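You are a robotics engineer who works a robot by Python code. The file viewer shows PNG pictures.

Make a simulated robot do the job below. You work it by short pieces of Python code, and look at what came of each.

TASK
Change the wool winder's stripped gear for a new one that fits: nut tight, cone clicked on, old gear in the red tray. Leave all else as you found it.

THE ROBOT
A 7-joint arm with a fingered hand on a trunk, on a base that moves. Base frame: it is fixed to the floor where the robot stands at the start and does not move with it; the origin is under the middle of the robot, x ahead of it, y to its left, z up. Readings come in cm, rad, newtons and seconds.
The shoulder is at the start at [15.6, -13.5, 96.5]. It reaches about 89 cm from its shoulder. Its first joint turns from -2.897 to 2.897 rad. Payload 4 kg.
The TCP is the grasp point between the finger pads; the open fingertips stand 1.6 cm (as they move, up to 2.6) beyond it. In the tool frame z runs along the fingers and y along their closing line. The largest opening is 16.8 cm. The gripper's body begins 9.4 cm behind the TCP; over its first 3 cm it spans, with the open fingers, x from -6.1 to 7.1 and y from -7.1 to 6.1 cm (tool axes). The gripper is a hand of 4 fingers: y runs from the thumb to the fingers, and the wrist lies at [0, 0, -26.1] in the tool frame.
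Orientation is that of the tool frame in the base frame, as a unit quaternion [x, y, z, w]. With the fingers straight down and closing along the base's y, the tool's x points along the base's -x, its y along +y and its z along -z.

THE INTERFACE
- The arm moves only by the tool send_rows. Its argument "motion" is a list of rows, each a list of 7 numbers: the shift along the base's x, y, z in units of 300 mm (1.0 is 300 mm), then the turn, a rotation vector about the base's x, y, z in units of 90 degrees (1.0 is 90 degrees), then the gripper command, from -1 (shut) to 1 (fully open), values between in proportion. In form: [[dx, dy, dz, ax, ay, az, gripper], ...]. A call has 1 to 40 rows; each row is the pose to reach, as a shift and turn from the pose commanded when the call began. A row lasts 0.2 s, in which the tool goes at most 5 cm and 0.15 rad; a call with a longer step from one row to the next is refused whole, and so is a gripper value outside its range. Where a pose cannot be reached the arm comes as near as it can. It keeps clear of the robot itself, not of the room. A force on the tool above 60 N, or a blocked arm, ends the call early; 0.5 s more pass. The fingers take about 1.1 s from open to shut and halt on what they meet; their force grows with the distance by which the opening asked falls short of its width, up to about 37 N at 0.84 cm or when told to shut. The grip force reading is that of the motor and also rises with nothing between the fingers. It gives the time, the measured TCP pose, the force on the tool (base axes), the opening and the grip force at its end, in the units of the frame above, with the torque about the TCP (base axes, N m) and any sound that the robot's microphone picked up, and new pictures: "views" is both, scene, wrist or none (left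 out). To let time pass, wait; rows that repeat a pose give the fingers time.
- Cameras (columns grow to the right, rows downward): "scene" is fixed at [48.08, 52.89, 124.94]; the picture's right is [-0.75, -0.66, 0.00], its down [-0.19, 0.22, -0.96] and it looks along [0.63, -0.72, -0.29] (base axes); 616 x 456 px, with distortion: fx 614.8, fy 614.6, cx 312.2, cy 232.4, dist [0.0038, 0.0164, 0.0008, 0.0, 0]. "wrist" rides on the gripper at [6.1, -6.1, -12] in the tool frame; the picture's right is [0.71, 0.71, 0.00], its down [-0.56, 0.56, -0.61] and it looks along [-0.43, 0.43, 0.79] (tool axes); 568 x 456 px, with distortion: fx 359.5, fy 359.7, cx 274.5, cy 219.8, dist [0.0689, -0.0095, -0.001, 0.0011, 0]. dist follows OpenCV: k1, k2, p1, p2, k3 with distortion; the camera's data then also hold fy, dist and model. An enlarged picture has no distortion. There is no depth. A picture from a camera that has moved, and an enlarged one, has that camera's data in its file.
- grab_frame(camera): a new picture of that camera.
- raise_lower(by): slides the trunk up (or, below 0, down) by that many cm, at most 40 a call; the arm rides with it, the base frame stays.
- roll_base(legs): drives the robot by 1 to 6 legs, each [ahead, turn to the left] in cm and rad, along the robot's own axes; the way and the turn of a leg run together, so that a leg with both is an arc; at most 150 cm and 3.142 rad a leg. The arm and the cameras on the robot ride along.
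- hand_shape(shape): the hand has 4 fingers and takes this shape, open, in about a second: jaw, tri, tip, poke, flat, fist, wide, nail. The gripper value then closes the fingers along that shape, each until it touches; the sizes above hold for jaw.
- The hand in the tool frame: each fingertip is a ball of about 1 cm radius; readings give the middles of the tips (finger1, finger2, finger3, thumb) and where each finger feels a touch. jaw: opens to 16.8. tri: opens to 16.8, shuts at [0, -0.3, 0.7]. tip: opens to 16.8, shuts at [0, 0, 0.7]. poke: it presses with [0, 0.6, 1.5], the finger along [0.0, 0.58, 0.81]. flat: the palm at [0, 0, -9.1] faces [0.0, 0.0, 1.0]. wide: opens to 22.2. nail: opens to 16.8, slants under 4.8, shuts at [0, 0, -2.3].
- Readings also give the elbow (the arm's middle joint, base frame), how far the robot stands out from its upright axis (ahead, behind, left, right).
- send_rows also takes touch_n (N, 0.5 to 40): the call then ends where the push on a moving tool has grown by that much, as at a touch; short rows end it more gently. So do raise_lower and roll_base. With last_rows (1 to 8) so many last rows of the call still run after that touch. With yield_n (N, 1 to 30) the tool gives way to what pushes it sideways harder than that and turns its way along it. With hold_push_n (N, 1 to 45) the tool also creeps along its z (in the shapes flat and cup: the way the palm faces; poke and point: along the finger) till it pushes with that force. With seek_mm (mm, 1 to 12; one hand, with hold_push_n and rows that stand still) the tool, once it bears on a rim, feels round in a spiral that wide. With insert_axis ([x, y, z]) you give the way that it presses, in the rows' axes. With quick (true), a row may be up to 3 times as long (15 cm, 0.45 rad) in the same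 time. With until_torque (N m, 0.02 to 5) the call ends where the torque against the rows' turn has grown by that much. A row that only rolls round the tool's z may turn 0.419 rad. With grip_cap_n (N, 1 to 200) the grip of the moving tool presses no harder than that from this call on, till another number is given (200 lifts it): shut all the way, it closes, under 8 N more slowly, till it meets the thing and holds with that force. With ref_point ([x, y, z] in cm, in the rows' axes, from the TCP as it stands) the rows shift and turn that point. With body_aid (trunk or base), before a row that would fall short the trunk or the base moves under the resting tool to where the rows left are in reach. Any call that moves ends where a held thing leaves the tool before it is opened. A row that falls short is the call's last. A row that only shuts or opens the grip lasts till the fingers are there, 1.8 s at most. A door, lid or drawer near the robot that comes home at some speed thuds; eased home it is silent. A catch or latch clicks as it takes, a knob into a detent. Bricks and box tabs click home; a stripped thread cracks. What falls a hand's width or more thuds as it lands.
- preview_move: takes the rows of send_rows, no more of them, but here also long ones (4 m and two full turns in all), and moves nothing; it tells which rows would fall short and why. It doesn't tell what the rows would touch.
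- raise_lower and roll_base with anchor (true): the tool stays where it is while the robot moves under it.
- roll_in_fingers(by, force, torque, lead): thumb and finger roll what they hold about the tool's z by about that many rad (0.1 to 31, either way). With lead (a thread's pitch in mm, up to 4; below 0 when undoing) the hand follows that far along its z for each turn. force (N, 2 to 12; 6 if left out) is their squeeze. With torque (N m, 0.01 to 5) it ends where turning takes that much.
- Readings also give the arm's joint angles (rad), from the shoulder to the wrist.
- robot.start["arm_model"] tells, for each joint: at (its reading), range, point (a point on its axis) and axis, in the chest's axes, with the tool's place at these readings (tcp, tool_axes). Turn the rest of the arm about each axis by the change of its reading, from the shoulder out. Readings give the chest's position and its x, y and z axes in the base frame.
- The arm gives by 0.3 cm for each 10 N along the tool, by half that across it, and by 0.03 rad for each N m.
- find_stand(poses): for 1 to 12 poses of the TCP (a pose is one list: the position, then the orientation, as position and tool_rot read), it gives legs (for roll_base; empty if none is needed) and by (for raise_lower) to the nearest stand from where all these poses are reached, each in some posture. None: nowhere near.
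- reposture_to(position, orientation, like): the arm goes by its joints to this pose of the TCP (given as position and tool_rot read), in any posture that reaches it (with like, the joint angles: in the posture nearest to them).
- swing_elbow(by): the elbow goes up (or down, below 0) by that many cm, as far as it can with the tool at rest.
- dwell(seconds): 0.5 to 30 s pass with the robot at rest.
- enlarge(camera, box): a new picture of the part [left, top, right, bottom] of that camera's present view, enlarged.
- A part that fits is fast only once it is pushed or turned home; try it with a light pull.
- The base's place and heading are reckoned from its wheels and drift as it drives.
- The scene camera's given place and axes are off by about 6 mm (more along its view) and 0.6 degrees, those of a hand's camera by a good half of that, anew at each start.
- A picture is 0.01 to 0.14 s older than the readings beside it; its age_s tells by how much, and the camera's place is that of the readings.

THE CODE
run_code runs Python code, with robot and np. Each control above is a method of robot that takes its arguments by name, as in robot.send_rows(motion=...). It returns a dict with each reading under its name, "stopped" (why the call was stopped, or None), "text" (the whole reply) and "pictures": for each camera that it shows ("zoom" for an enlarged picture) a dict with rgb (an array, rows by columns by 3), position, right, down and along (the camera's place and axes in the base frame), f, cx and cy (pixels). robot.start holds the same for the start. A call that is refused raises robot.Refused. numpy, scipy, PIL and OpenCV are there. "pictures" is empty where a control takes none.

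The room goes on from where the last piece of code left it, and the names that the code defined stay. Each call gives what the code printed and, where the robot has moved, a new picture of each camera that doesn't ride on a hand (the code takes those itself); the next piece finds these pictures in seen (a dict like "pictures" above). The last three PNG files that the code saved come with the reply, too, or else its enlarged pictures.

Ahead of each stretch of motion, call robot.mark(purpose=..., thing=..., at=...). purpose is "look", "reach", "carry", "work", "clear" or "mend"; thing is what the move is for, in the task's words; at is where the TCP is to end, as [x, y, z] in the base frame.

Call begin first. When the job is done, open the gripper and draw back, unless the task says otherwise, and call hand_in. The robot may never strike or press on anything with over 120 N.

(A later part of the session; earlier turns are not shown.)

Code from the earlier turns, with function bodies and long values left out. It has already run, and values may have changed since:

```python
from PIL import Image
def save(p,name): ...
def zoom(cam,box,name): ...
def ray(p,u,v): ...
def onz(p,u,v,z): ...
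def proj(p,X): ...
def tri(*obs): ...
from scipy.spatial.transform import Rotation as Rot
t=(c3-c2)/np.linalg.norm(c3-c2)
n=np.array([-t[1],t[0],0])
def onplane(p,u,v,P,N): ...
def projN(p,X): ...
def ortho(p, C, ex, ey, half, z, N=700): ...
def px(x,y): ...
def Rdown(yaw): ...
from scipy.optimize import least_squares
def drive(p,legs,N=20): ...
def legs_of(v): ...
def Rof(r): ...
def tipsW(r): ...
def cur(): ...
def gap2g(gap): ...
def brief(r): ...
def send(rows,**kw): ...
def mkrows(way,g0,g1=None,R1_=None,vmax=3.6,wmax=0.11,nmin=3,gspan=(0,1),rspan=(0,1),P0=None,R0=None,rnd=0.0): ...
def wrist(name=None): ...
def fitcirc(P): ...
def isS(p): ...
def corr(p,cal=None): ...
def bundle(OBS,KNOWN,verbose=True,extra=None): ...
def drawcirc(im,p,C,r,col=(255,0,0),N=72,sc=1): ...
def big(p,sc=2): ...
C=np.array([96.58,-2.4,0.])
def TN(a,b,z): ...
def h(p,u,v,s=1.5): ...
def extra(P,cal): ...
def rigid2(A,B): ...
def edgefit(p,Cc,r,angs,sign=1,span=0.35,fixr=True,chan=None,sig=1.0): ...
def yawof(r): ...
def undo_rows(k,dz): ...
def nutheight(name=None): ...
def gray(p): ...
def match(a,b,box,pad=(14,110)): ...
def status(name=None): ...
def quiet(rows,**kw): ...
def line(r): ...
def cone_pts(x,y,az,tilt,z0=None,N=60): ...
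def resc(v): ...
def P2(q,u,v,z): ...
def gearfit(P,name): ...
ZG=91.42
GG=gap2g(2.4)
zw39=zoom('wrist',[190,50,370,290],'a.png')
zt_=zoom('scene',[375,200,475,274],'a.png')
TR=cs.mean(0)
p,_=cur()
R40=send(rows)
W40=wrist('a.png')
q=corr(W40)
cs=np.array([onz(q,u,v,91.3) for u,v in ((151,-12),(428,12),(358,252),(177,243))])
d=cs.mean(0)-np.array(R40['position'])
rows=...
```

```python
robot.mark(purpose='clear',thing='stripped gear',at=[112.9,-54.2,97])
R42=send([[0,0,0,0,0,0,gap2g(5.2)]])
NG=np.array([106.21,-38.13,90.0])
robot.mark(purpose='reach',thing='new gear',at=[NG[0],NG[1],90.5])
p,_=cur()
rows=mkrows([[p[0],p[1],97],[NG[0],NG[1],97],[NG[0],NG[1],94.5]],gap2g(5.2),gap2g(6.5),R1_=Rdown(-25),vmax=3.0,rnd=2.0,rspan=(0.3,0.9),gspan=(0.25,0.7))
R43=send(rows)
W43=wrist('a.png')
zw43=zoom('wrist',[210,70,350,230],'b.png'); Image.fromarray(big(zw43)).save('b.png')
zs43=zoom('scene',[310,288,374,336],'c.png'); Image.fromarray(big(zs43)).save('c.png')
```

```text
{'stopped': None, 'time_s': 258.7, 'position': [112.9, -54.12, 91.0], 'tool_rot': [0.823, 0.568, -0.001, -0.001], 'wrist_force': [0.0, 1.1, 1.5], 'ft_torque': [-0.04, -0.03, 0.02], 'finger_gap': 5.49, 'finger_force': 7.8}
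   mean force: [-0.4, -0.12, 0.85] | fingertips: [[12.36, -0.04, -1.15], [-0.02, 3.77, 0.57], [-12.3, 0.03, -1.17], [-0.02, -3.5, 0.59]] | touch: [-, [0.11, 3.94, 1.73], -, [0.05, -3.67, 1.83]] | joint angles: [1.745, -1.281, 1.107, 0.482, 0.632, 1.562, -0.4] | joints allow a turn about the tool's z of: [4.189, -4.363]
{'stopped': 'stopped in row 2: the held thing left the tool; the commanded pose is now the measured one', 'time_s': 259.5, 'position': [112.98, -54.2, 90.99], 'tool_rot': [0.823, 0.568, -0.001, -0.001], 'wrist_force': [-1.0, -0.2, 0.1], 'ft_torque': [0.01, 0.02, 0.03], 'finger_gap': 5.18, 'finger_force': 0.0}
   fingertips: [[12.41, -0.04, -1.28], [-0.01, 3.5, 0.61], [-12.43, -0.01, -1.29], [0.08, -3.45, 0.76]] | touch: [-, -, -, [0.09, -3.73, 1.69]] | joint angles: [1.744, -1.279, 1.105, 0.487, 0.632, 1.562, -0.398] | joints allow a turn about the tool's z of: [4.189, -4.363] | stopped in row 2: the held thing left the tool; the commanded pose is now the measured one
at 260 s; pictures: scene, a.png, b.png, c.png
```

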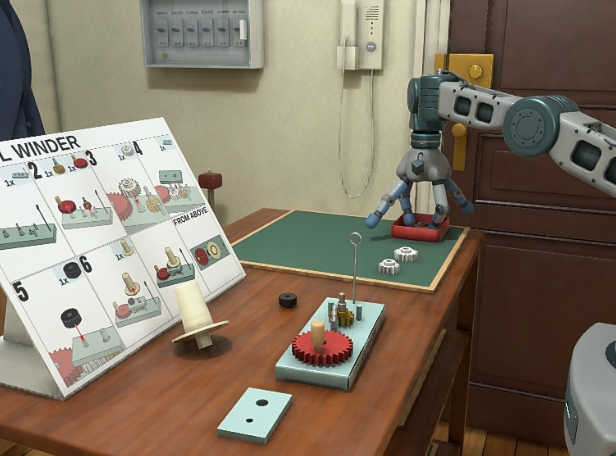

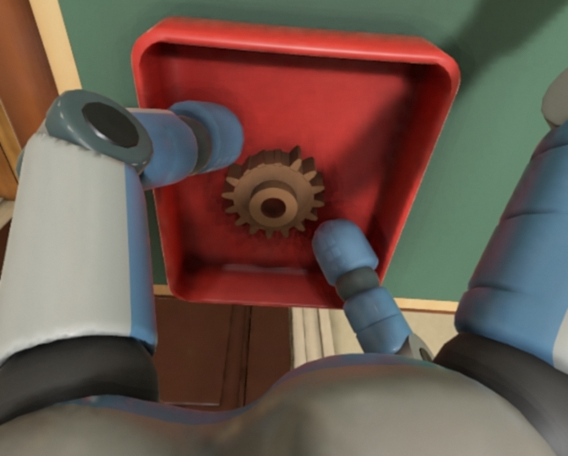

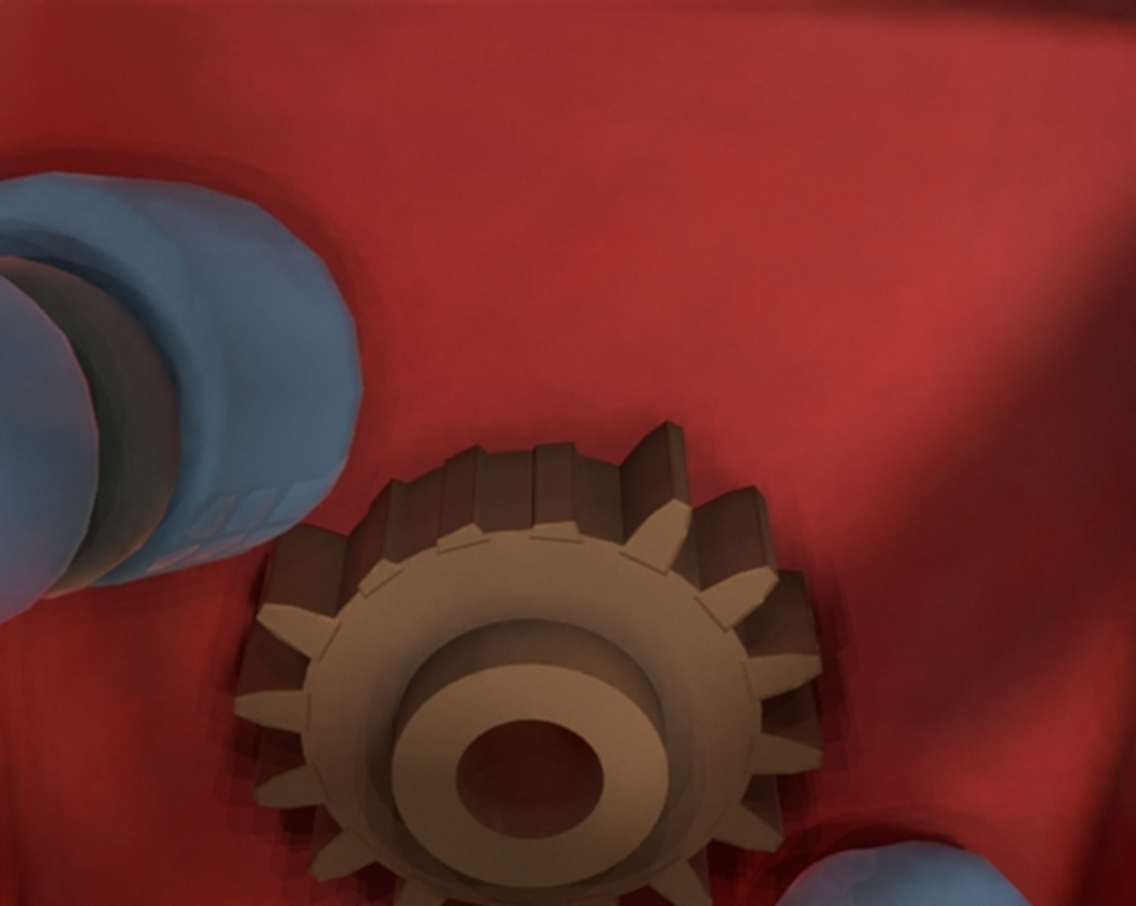

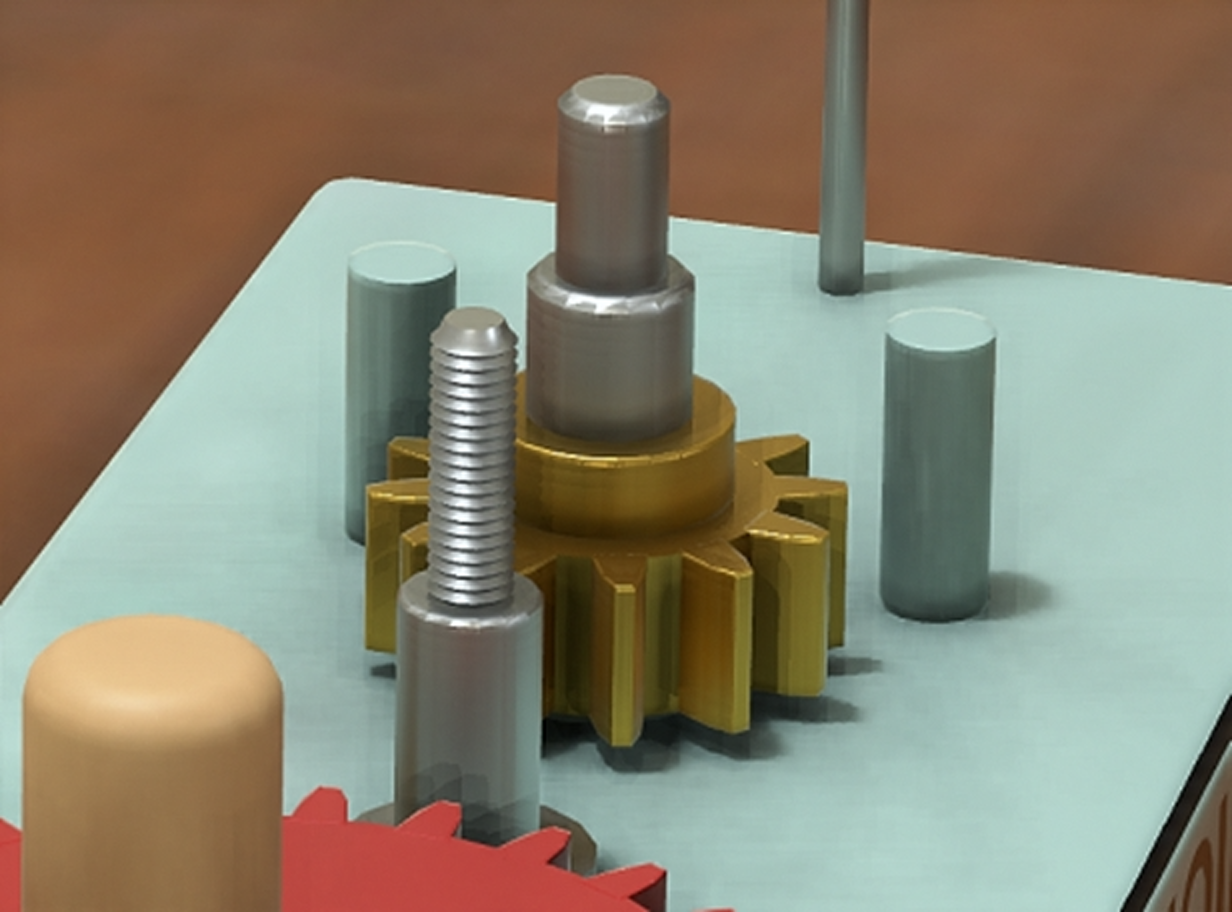

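```python
q=corr(zs43)
st=P2(q,472,315,94.12); sp=P2(q,614,90,94.35); print(st,sp)
def phase(P,c,N):
    a=np.array([np.arctan2(p[1]-c[1],p[0]-c[0]) for p in P]); rr=[np.linalg.norm(p[:2]-c[:2]) for p in P]
    return np.degrees(np.angle(np.exp(1j*N*a).mean()))/N, np.round(np.degrees(a),1), np.round(rr,2)
Pp_=[P2(q,u,v,ZG) for u,v in [(806,438),(846,486),(819,537),(740,572),(625,585),(367,488),(391,441)]]
print(fitcirc(Pp_),phase(Pp_,fitcirc(Pp_)[0],12))
q2=corr(zw39); Pr=[onz(q2,u,v,ZG) for u,v in [(504,24),(488,57),(463,83),(434,104),(405,120),(375,130),(346,131),(315,127),(286,118),(262,99),(238,77),(222,47),(209,13)]]
cr=fitcirc(Pr); print(cr,phase(Pr,cr[0],28))
Pr2=[P2(q,u,v,ZG) for u,v in [(333,789),(449,802),(560,829),(657,866)]]; cr2=st+(st-sp)/np.linalg.norm((st-sp)[:2])*5.46; print(phase(Pr2,cr2,28))
print('axis',np.degrees(np.arctan2(*(sp-st)[1::-1])))
p,_=cur()
rows=mkrows([[p[0],p[1],97],[NG[0],NG[1],97],[NG[0],NG[1],94.5]],gap2g(5.2),gap2g(6.5),R1_=Rdown(-25),vmax=3.0,rnd=2.0,rspan=(0.3,0.9),gspan=(0.25,0.7))
R43=send(rows)
W43=wrist('a.png')
zw43=zoom('wrist',[210,70,350,230],'b.png'); Image.fromarray(big(zw43)).save('b.png')
```

```text
[93.79 -2.71 94.12] [95.27 -6.03 94.35]
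(array([95.22, -5.94]), np.float64(1.6788474220210046), np.float64(0.005610656405866882)) (np.float64(12.179442670840515), array([-108. , -138.1, -169.6,  161.9,  133.4,   42.4,   13.2]), array([1.68, 1.68, 1.67, 1.69, 1.68, 1.67, 1.68]))
(array([91.53,  2.18]), np.float64(3.6717895673636165), np.float64(0.03058593387740354)) (np.float64(6.301539747235607), array([  31.9,   19.3,    6.4,   -7.1,  -20.1,  -32.9,  -44.9,  -58.1,
        -70.7,  -83.2,  -96.1, -109. , -122.2]), array([3.67, 3.73, 3.67, 3.62, 3.65, 3.69, 3.66, 3.67, 3.72, 3.65, 3.7 ,
       3.64, 3.67]))
(np.float64(5.539152914272694), array([-59.4, -71.5, -84.2, -96.9]), array([3.7 , 3.73, 3.72, 3.71]))
axis -66.01845081738048
{'stopped': None, 'time_s': 262.2, 'position': [106.06, -38.1, 94.5], 'tool_rot': [0.842, 0.54, 0.0, -0.003], 'wrist_force': [-0.6, -0.5, -0.4], 'ft_torque': [0.03, -0.01, -0.01], 'finger_gap': 6.42, 'finger_force': 0.0}
   fingertips: [[12.41, -0.04, -1.28], [-0.01, 4.15, 0.68], [-12.43, -0.01, -1.29], [-0.01, -4.24, 0.67]] | joint angles: [2.049, -1.932, 0.97, 0.609, 0.925, 1.574, -0.276] | joints allow a turn about the tool's z of: [3.665, -4.712]
at 262 s; pictures: scene, a.png, b.png
```

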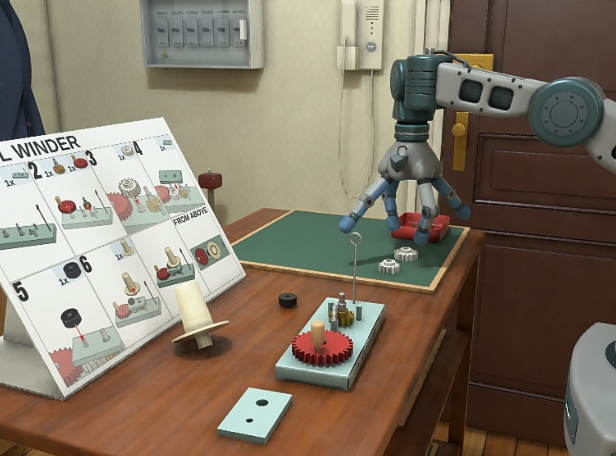

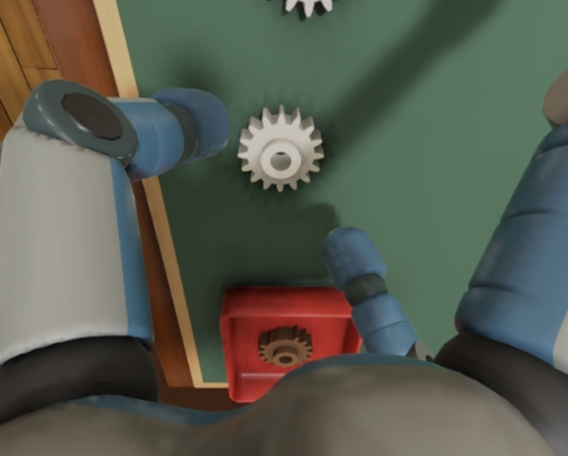

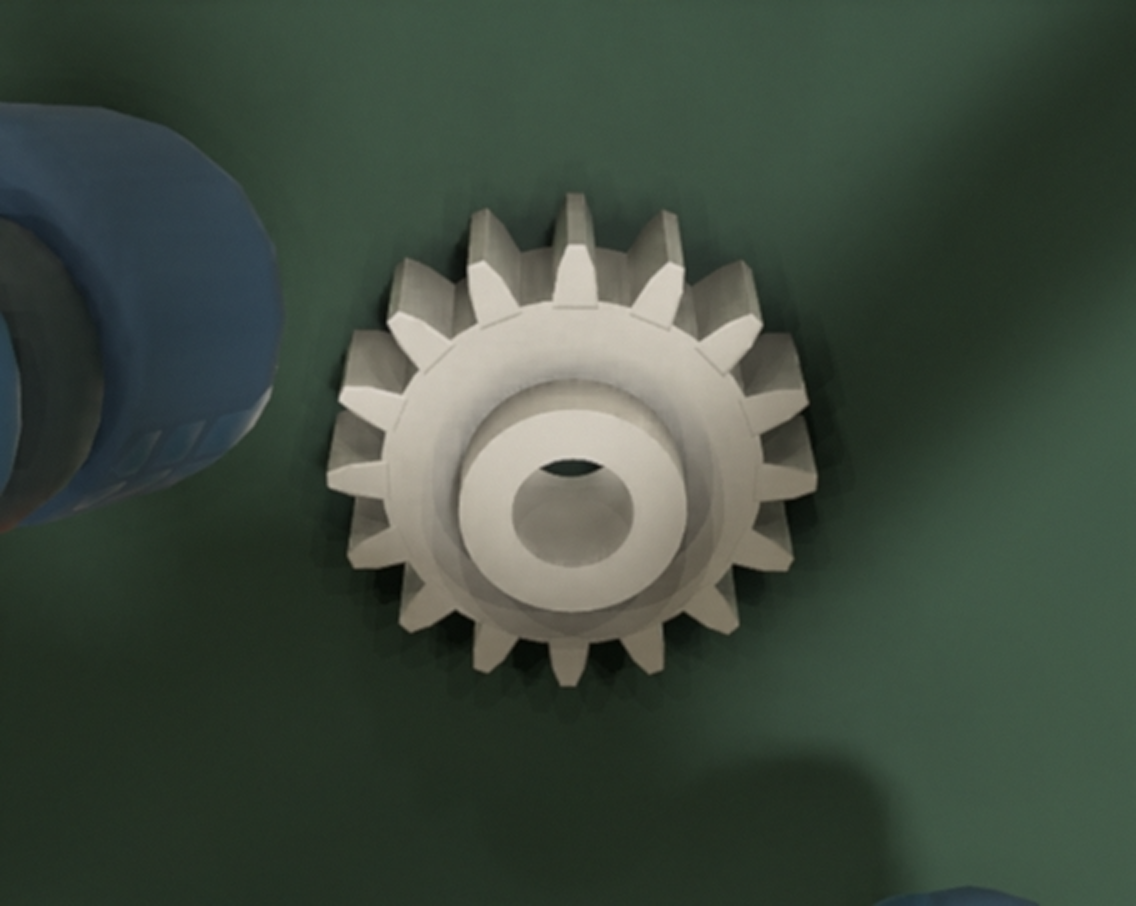

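```python
q=corr(zw43)
tp=[(576,244),(675,264),(757,320),(805,398),(816,486),(790,565),(733,631),(655,673),(569,686),(482,671),(405,628),(350,561),(329,480),(341,394),(393,317),(477,263)]
for z in (89.7,89.9,90.1):
    P=[P2(q,u,v,z) for u,v in tp]; c=fitcirc(P); print(z,c,phase(P,c[0],16)[0],P2(q,573,512,z+0.62))
P=[P2(q,u,v,89.95) for u,v in tp]; c=fitcirc(P); ph=phase(P,c[0],16)[0]
NG=np.array([c[0][0],c[0][1],89.95]); yg=ph-22.5+1.0; print(NG,ph,yg,yawof(R43))
rows=mkrows([[NG[0],NG[1],91.3]],gap2g(6.5),gap2g(5.8),R1_=Rdown(yg),vmax=1.2)
R44=send(rows)
zw44=zoom('wrist',[190,90,370,290],'b.png'); Image.fromarray(big(zw44)).save('b.png')
zs44=zoom('scene',[345,215,465,303],'c.png')
```

```text
89.7 (array([106.2 , -38.48]), np.float64(2.2289109949827286), np.float64(0.004718449420768833)) -2.9054926785083532 [106.2  -38.46  90.32]
89.9 (array([106.16, -38.38]), np.float64(2.2025751415344725), np.float64(0.004662698252271301)) -2.9054926785084008 [106.16 -38.35  90.52]
90.1 (array([106.13, -38.28]), np.float64(2.1762392880884294), np.float64(0.004606947083776368)) -2.90549267850841 [106.12 -38.25  90.72]
[106.16 -38.36  89.95] -2.905492678508385 -24.405492678508384 -24.65297666094998
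{'stopped': None, 'time_s': 263.5, 'position': [106.08, -38.46, 91.33], 'tool_rot': [0.842, 0.539, 0.002, 0.003], 'wrist_force': [0.4, 0.5, 0.7], 'ft_torque': [0.0, 0.01, 0.01], 'finger_gap': 5.78, 'finger_force': 0.0}
   fingertips: [[12.41, -0.04, -1.28], [-0.02, 3.85, 0.67], [-12.43, -0.01, -1.29], [-0.01, -4.02, 0.6]] | joint angles: [2.136, -2.007, 1.105, 0.475, 0.942, 1.566, -0.305] | joints allow a turn about the tool's z of: [3.665, -3.491]
at 264 s; pictures: scene, b.png, c.png
```

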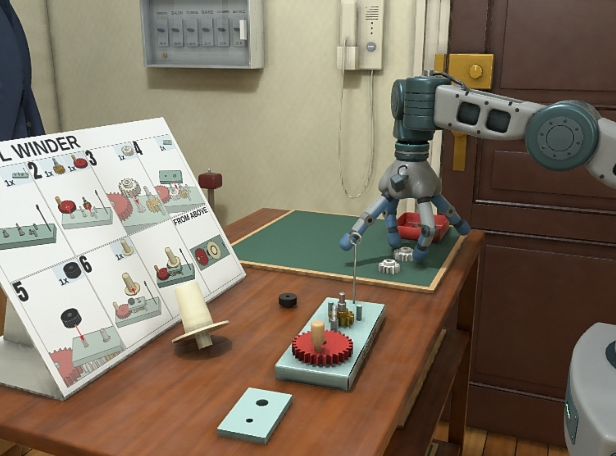

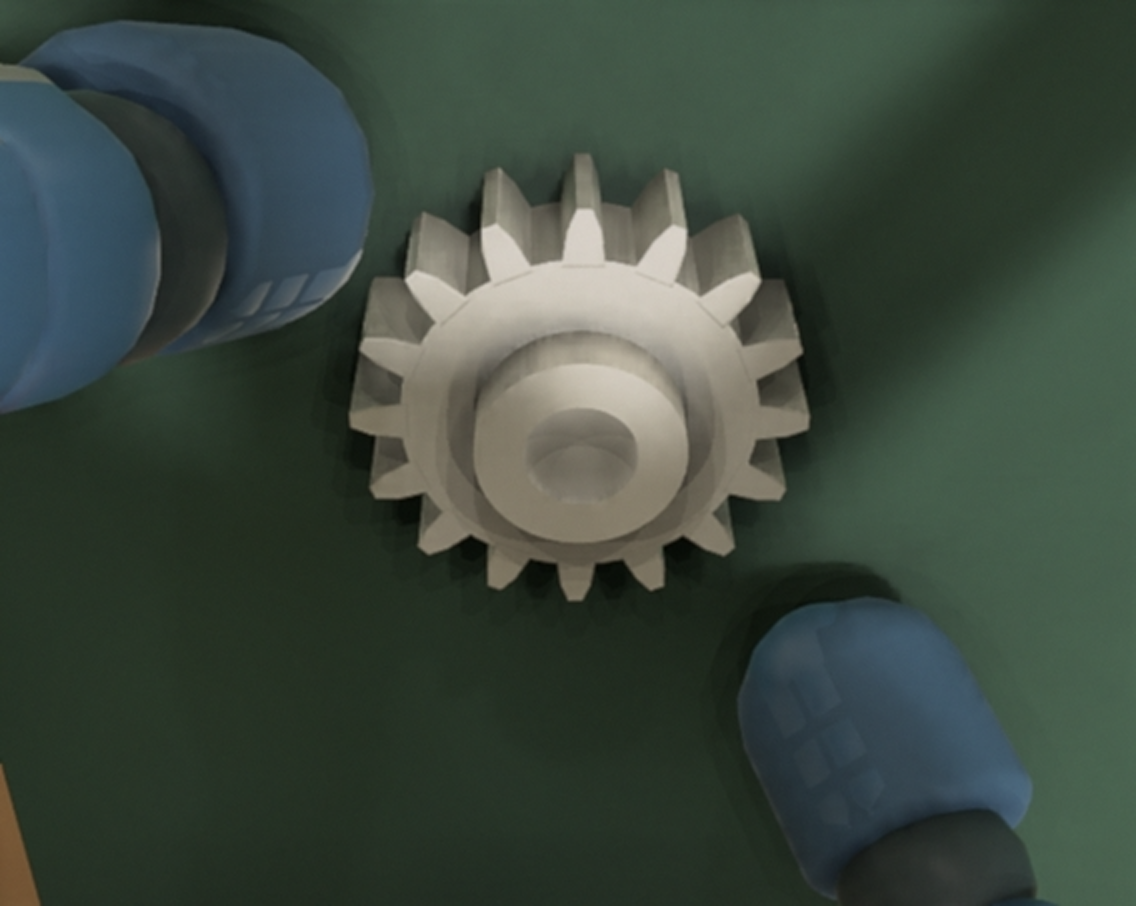

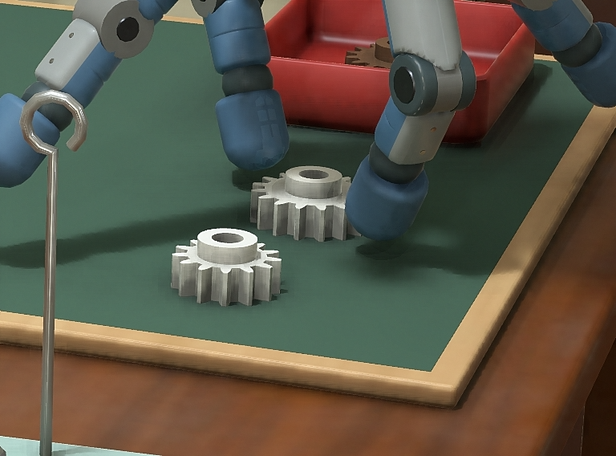

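```python
def gearpose(p,tp,r,zguess,idx=None,hub=None,tilt=False,OD=4.39):
    q=corr(p); c=fitcirc([P2(q,u,v,zguess) for u,v in tp]); P=[P2(q,u,v,zguess) for u,v in tp]; ph=phase(P,c[0],16)[0]
    k=np.round((np.degrees([np.arctan2(x[1]-c[0][1],x[0]-c[0][0]) for x in P])-ph)/22.5)
    def res(v):
        Rt=Rot.from_rotvec([v[4],v[5],0]); a=np.radians(v[3]+22.5*k)
        X=v[:3]+Rt.apply(OD/2*np.c_[np.cos(a),np.sin(a),0*a]); u,w=projN(q,X)
        o=list(u*2+.5-np.array(tp)[:,0])+list(w*2+.5-np.array(tp)[:,1])
        if hub is not None: o+=list(proj(q,v[:3]+Rt.apply([0,0,0.62]))*2+.5-hub)
        o+=list(v[4:]*(1 if tilt else 1e4)); return o
    s=least_squares(res,[c[0][0],c[0][1],zguess,ph,0,0]); v=s.x
    print('gear',v[:3],'minus tcp',v[:3]-r['position'],'phase %.1f'%v[3],'vs yaw %.1f'%((v[3]-yawof(r)+11.25)%22.5-11.25),'tilt deg',np.degrees(v[4:]),'rms %.2f'%np.sqrt(np.mean(s.fun**2)))
    return v
v=gearpose(zw44,[(585,208),(678,226),(755,276),(801,349),(808,425),(782,497),(728,553),(656,589),(575,600),(495,587),(423,550),(373,494),(350,421),(363,345),(411,273),(489,225)],R44,89.95,hub=(582,455))
d=v[:3]-tipsW(R44)[[1,3]].mean(0); print(d)
R45=send([[d[0]*min(1,k/2)/30,d[1]*min(1,k/2)/30,-z/30,0,0,0,gap2g(5.4)] for k,z in enumerate((0.25,0.5,0.65,0.8,0.92,1.04,1.16),1)],touch_n=2.5)
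zw45=zoom('wrist',[190,90,370,290],'b.png'); Image.fromarray(big(zw45)).save('b.png')
print(tipsW(R45))
```

```text
gear [106.18 -38.23  89.92] minus tcp [ 0.1   0.23 -1.41] phase -3.0 vs yaw -0.8 tilt deg [-0. -0.] rms 1.13
[ 0.18  0.21 -0.78]
{'stopped': "stopped in row 6: the force on the tool changed by as much as was asked; the commanded pose now lies on the row's line, as far along as the tool got", 'time_s': 265.2, 'position': [106.35, -38.09, 90.63], 'tool_rot': [0.842, 0.539, 0.002, 0.003], 'wrist_force': [-0.5, 1.1, 0.1], 'ft_torque': [-0.01, 0.02, -0.02], 'finger_gap': 5.36, 'finger_force': 0.0}
   fingertips: [[12.41, -0.04, -1.28], [0.0, 3.61, 0.55], [-12.43, -0.01, -1.29], [0.1, -3.68, 0.64]] | joint angles: [2.133, -2.009, 1.131, 0.449, 0.944, 1.566, -0.302] | joints allow a turn about the tool's z of: [3.665, -3.491] | stopped in row 6: the force on the tool changed by as much as was asked; the commanded pose now lies on the row's line, as far along as the tool got
[[111.5  -26.8   91.91]
 [109.63 -39.6   90.11]
 [101.13 -49.37  91.92]
 [103.05 -36.46  89.96]]
at 265 s; pictures: scene, b.png
```

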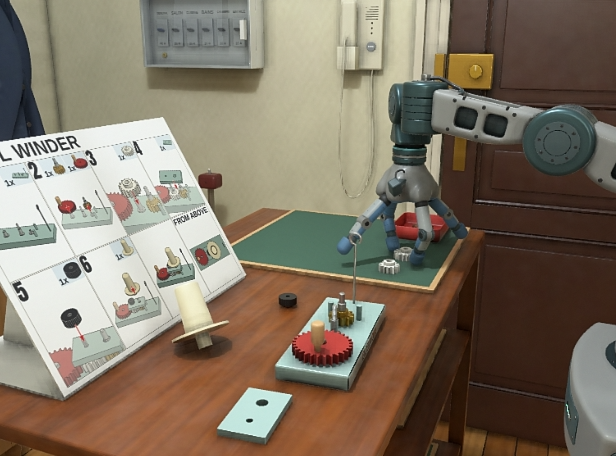

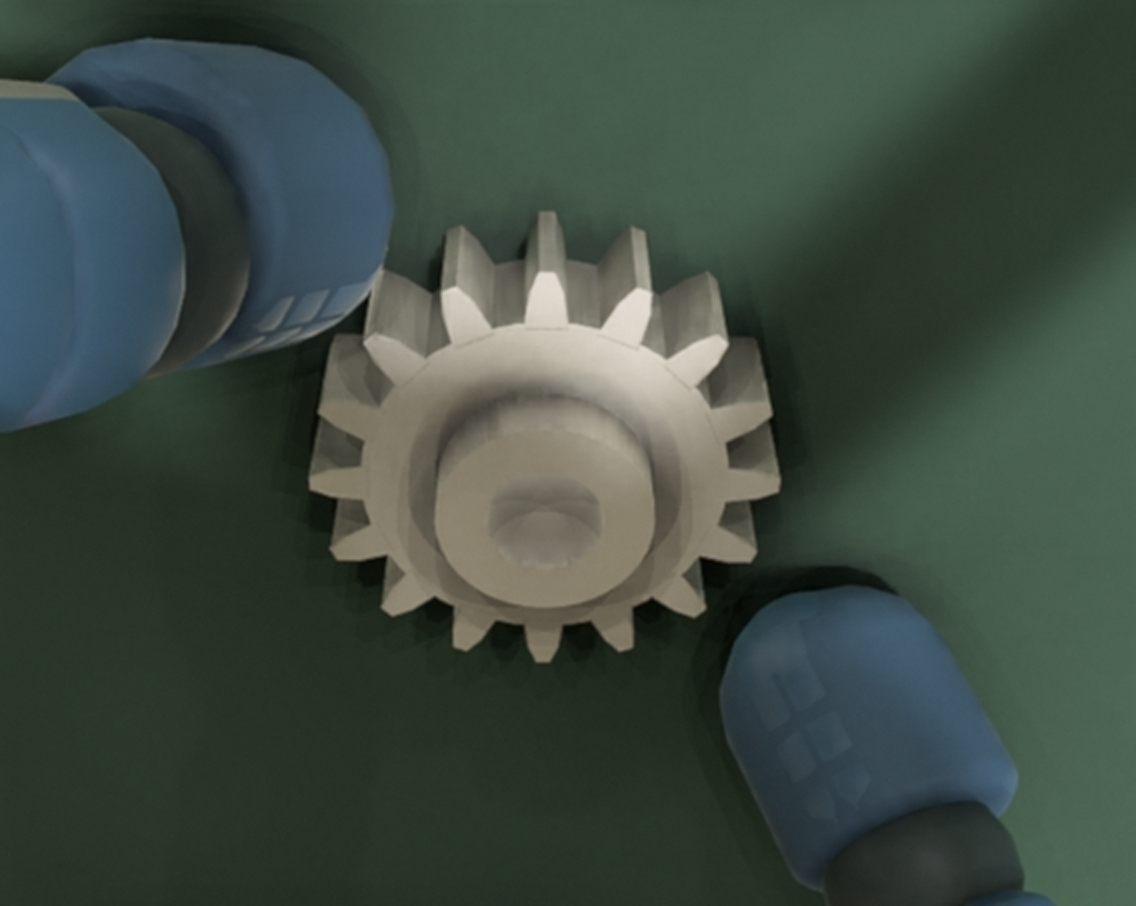

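```python
v=gearpose(zw45,[(546,273),(643,290),(722,339),(772,411),(779,486),(754,556),(700,613),(626,650),(543,661),(461,649),(386,610),(333,553),(310,482),(322,408),(369,337),(449,288)],R45,89.95,hub=(545,521))
d=v[:3]-tipsW(R45)[[1,3]].mean(0); print(d, Rof(R45).inv().apply(v[:3]-R45['position']))
```

```text
gear [106.19 -38.36  90.02] minus tcp [-0.16 -0.27 -0.61] phase -2.9 vs yaw -0.6 tilt deg [ 0. -0.] rms 1.00
[-0.15 -0.33 -0.01] [-0.32 -0.03  0.61]
at 265 s; pictures: none, as the robot has not moved
```

```python
dd=Rof(R45).apply([-0.27,0,0]); 
R46=send([[dd[0]/30,dd[1]/30,0.0,0,0,0,gap2g(5.4)]]*2)
zw46=zoom('wrist',[190,90,370,290],'b.png'); Image.fromarray(big(zw46)).save('b.png')
print(match(zw45,zw46,(200,170,350,330),pad=(60,60)))
```

```text
{'stopped': None, 'time_s': 265.8, 'position': [106.16, -38.53, 90.63], 'tool_rot': [0.842, 0.539, 0.002, 0.002], 'wrist_force': [0.4, 0.8, 1.8], 'ft_torque': [0.01, 0.07, 0.01], 'finger_gap': 5.36, 'finger_force': 0.0}
   fingertips: [[12.41, -0.04, -1.28], [0.0, 3.61, 0.55], [-12.43, -0.01, -1.29], [0.1, -3.68, 0.64]] | touch: [-, -, -, [0.07, -3.78, 1.88]] | joint angles: [2.14, -2.009, 1.133, 0.447, 0.942, 1.567, -0.307] | joints allow a turn about the tool's z of: [3.665, -3.491]
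(np.float64(8.724241554737091), np.float64(-10.309085488319397), 0.9711838960647583)
at 266 s; pictures: scene, b.png
```

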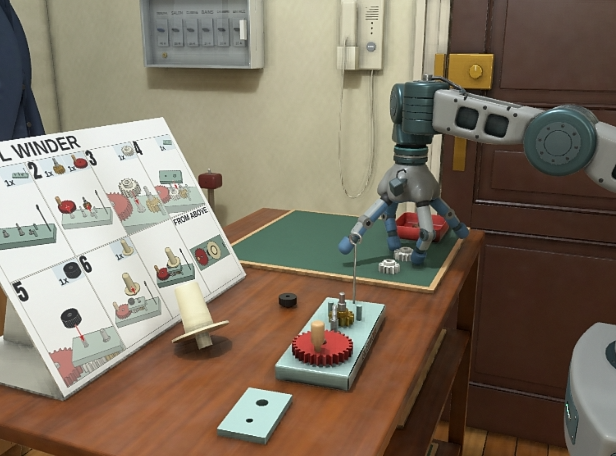

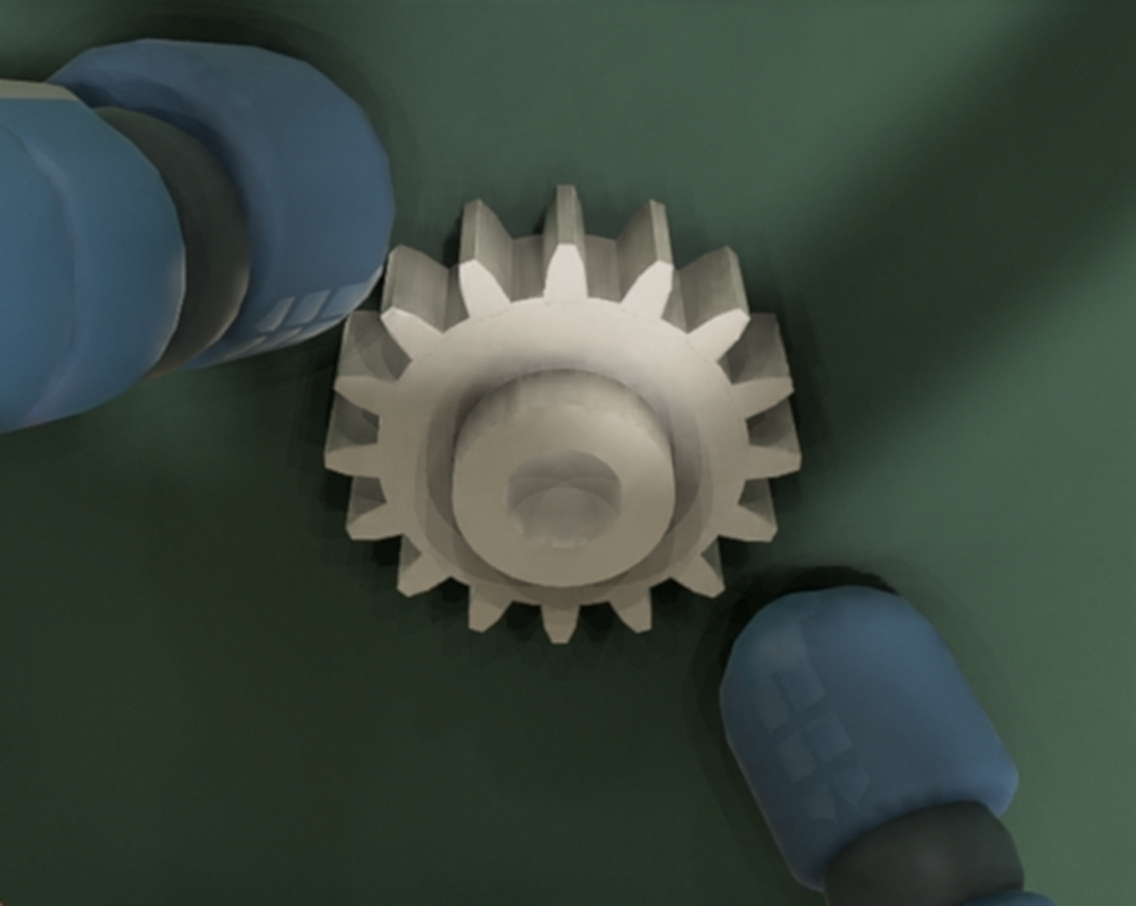

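```python
R47=send([[0,0,0,0,0,0,gap2g(4.7)],[0,0,0,0,0,0,GG]],grip_cap_n=8)
zw47=zoom('wrist',[190,90,370,290],'a.png')
robot.mark(purpose='carry',thing='new gear',at=[93.85,-2.8,91.9])
R48=send([[0,0,d/30,0,0,0,GG] for d in (0.4,1.1,2.0,3.0)])
zw48=zoom('wrist',[190,90,370,290],'b.png'); Image.fromarray(big(zw48)).save('b.png')
zs48=zoom('scene',[365,205,455,272],'c.png')
```

```text
{'stopped': None, 'time_s': 267.3, 'position': [106.34, -38.65, 90.54], 'tool_rot': [0.842, 0.539, 0.002, 0.003], 'wrist_force': [0.1, -0.3, -0.3], 'ft_torque': [-0.02, 0.0, -0.04], 'finger_gap': 4.35, 'finger_force': 8.0}
   mean force: [0.14, 0.06, 0.67] | fingertips: [[11.11, -0.05, -0.23], [0.02, 2.81, 0.6], [-11.06, -0.04, -0.12], [-0.02, -3.0, 0.56]] | touch: [-, [0.12, 2.19, 0.58], -, [0.22, -2.27, 0.57]] | joint angles: [2.142, -2.011, 1.134, 0.445, 0.944, 1.566, -0.307] | joints allow a turn about the tool's z of: [3.665, -3.491]
{'stopped': None, 'time_s': 268.7, 'position': [106.3, -38.46, 93.54], 'tool_rot': [0.842, 0.54, -0.002, 0.003], 'wrist_force': [0.6, -0.2, -0.9], 'ft_torque': [0.01, -0.02, -0.03], 'finger_gap': 4.35, 'finger_force': 7.7}
   fingertips: [[10.78, 0.02, -0.01], [0.02, 2.81, 0.6], [-9.65, -0.02, 0.51], [-0.02, -3.0, 0.56]] | touch: [-, [0.07, 2.11, 0.58], -, [0.22, -2.26, 0.68]] | joint angles: [2.063, -1.944, 1.002, 0.586, 0.929, 1.56, -0.281] | joints allow a turn about the tool's z of: [3.665, -4.712]
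at 269 s; pictures: scene, a.png, b.png, c.png
```

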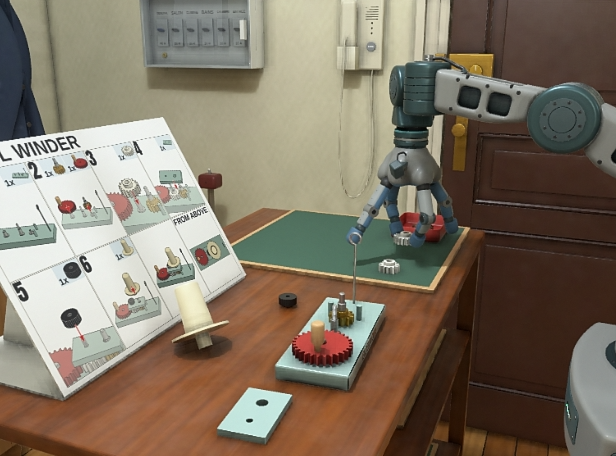

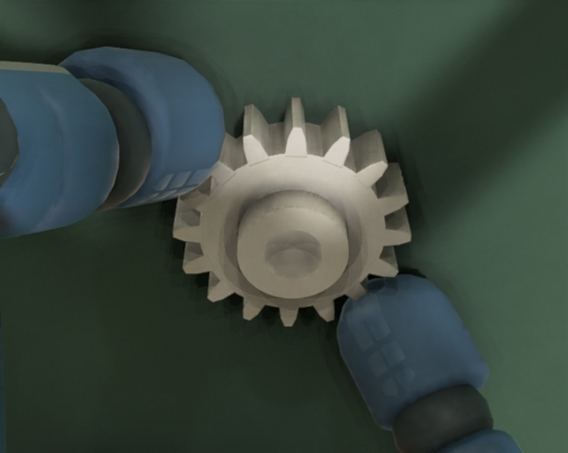

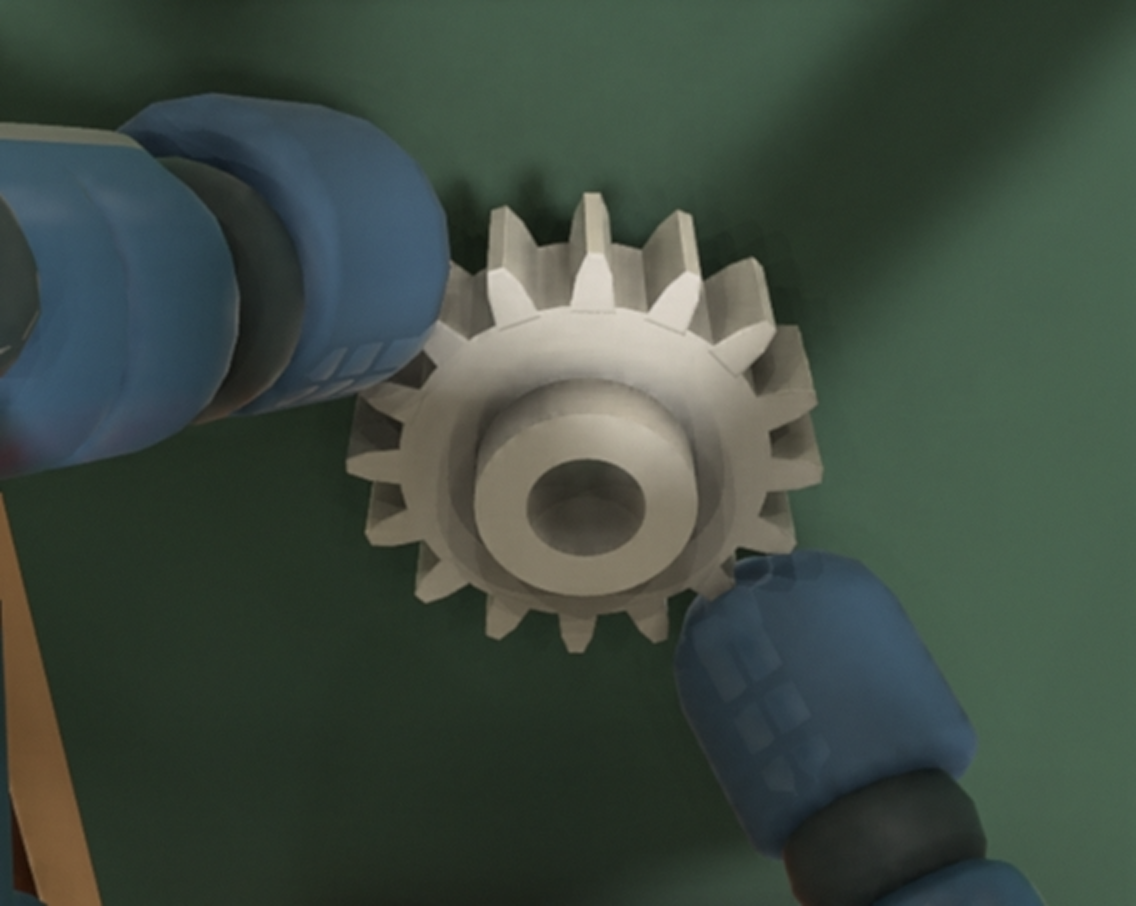

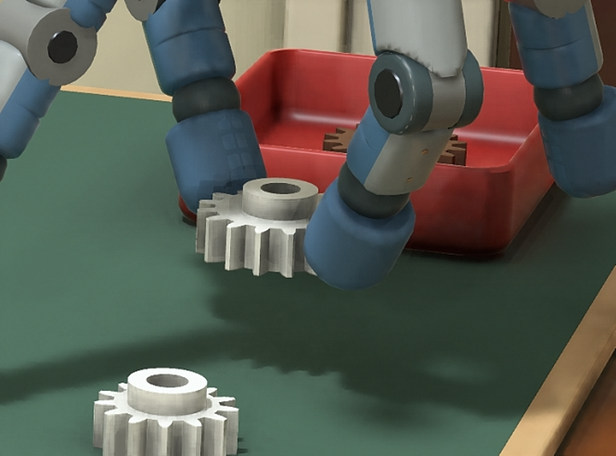

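```python
def gearpose2(p,tp,bt,hub,r,zguess,OD=4.39,Hh=None,tilt=True):
    q=corr(p); P=[P2(q,u,v,zguess) for u,v in tp]; c=fitcirc(P); ph=phase(P,c[0],16)[0]
    kk=lambda P: np.round((np.degrees([np.arctan2(x[1]-c[0][1],x[0]-c[0][0]) for x in P])-ph)/22.5)
    k=kk(P); kb=kk([P2(q,u,v,zguess-1.2) for u,v in bt])
    def res(v):
        Rt=Rot.from_rotvec([v[4],v[5],0]); o=[]
        for K,pts,dz in ((k,tp,0),(kb,bt,-v[6])):
            a=np.radians(v[3]+22.5*K); X=v[:3]+Rt.apply(np.c_[OD/2*np.cos(a),OD/2*np.sin(a),0*a+dz]); u,w=projN(q,X)
            o+=list(u*2+.5-np.array(pts)[:,0])+list(w*2+.5-np.array(pts)[:,1])
        o+=list(2*(proj(q,v[:3]+Rt.apply([0,0,v[7]]))*2+.5-hub))
        o+=list(v[4:6]*(1 if tilt else 1e4))
        if Hh is not None: o+=[(v[6]-Hh[0])*1e3,(v[7]-Hh[1])*1e3]
        return o
    s=least_squares(res,[c[0][0],c[0][1],zguess,ph,0,0,1.2,0.6]); v=s.x; Rt=Rot.from_rotvec([v[4],v[5],0])
    Ri=Rof(r).inv()
    print('gear',v[:3],'tool',Ri.apply(v[:3]-r['position']),'phase %.1f'%v[3],'vs yaw %.1f'%((v[3]-yawof(r)+11.25)%22.5-11.25),'tilt deg',np.degrees(v[4:6]),'axis in tool (deg)',np.degrees(Ri.apply(Rt.apply([0,0,-1]))[:2]),'h',v[6:],'rms %.2f'%np.sqrt(np.mean(s.fun**2)))
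    return v
v0=gearpose2(zw45,[(546,273),(643,290),(722,339),(772,411),(779,486),(754,556),(700,613),(626,650),(543,661),(461,649),(386,610),(333,553),(310,482),(322,408),(369,337),(449,288)],[(547,211),(637,228),(712,273),(455,226),(755,339),(335,336)],(545,521),R45,90,tilt=False)
HH=v0[6:]
v=gearpose2(zw48,[(595,254),(690,274),(770,326),(815,400),(822,477),(792,547),(660,641),(576,652),(494,638),(420,599),(369,539),(347,465),(496,268)],[(501,206),(593,193),(685,211),(757,259),(796,327)],(586,507),R48,93,Hh=HH)
```

```text
gear [106.19 -38.37  90.02] tool [-0.32 -0.03  0.61] phase -2.9 vs yaw -0.6 tilt deg [ 0. -0.] axis in tool (deg) [-0.01 -0.41] h [1.23 0.59] rms 1.01
gear [106.36 -38.33  92.92] tool [ 0.15 -0.    0.62] phase -3.8 vs yaw -1.7 tilt deg [-0.57 -0.1 ] axis in tool (deg) [-0.1   0.16] h [1.23 0.59] rms 1.10
at 269 s; pictures: none, as the robot has not moved
```

```python
RG=Rdown(1.8)
p,_=cur()
rows=mkrows([[p[0]-1.5,p[1]+4,104.8],[93.85,-2.95,104.8],[93.85,-2.95,96.8]],GG,R1_=RG,vmax=3.4,rnd=2.6,rspan=(0.15,0.7))
pv=robot.preview_move(motion=[[float(x) for x in w] for w in rows])['text']; print(pv); assert 'every row' in pv
R49=send(rows)
zw49=zoom('wrist',[190,90,370,290],'b.png'); Image.fromarray(big(zw49)).save('b.png')
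zs49=zoom('scene',[300,270,380,329],'c.png'); Image.fromarray(big(zs49)).save('c.png')
W49=wrist('a.png'); print(yawof(R49))
```

```text
every row is in reach
fingertips at the last pose, as now bent (base frame): [[93.5, 7.9, 96.9], [96.6, -2.8, 96.2], [94.1, -12.6, 96.3], [90.8, -3.0, 96.2]]
{'stopped': None, 'time_s': 273.9, 'position': [93.94, -3.01, 96.91], 'tool_rot': [0.697, 0.717, 0.0, -0.001], 'wrist_force': [-0.2, -0.9, -0.7], 'ft_torque': [-0.02, 0.01, -0.03], 'finger_gap': 4.35, 'finger_force': 8.5}
   fingertips: [[10.78, 0.02, -0.01], [0.02, 2.81, 0.6], [-9.65, 0.03, 0.49], [-0.02, -3.0, 0.56]] | touch: [-, [0.12, 2.16, 0.66], -, [0.21, -2.35, 0.67]] | joint angles: [1.468, -2.215, 0.878, 0.695, 1.059, 1.583, -0.003] | joints allow a turn about the tool's z of: [3.316, -5.236]
1.6207633352519217
at 274 s; pictures: scene, b.png, c.png, a.png
```

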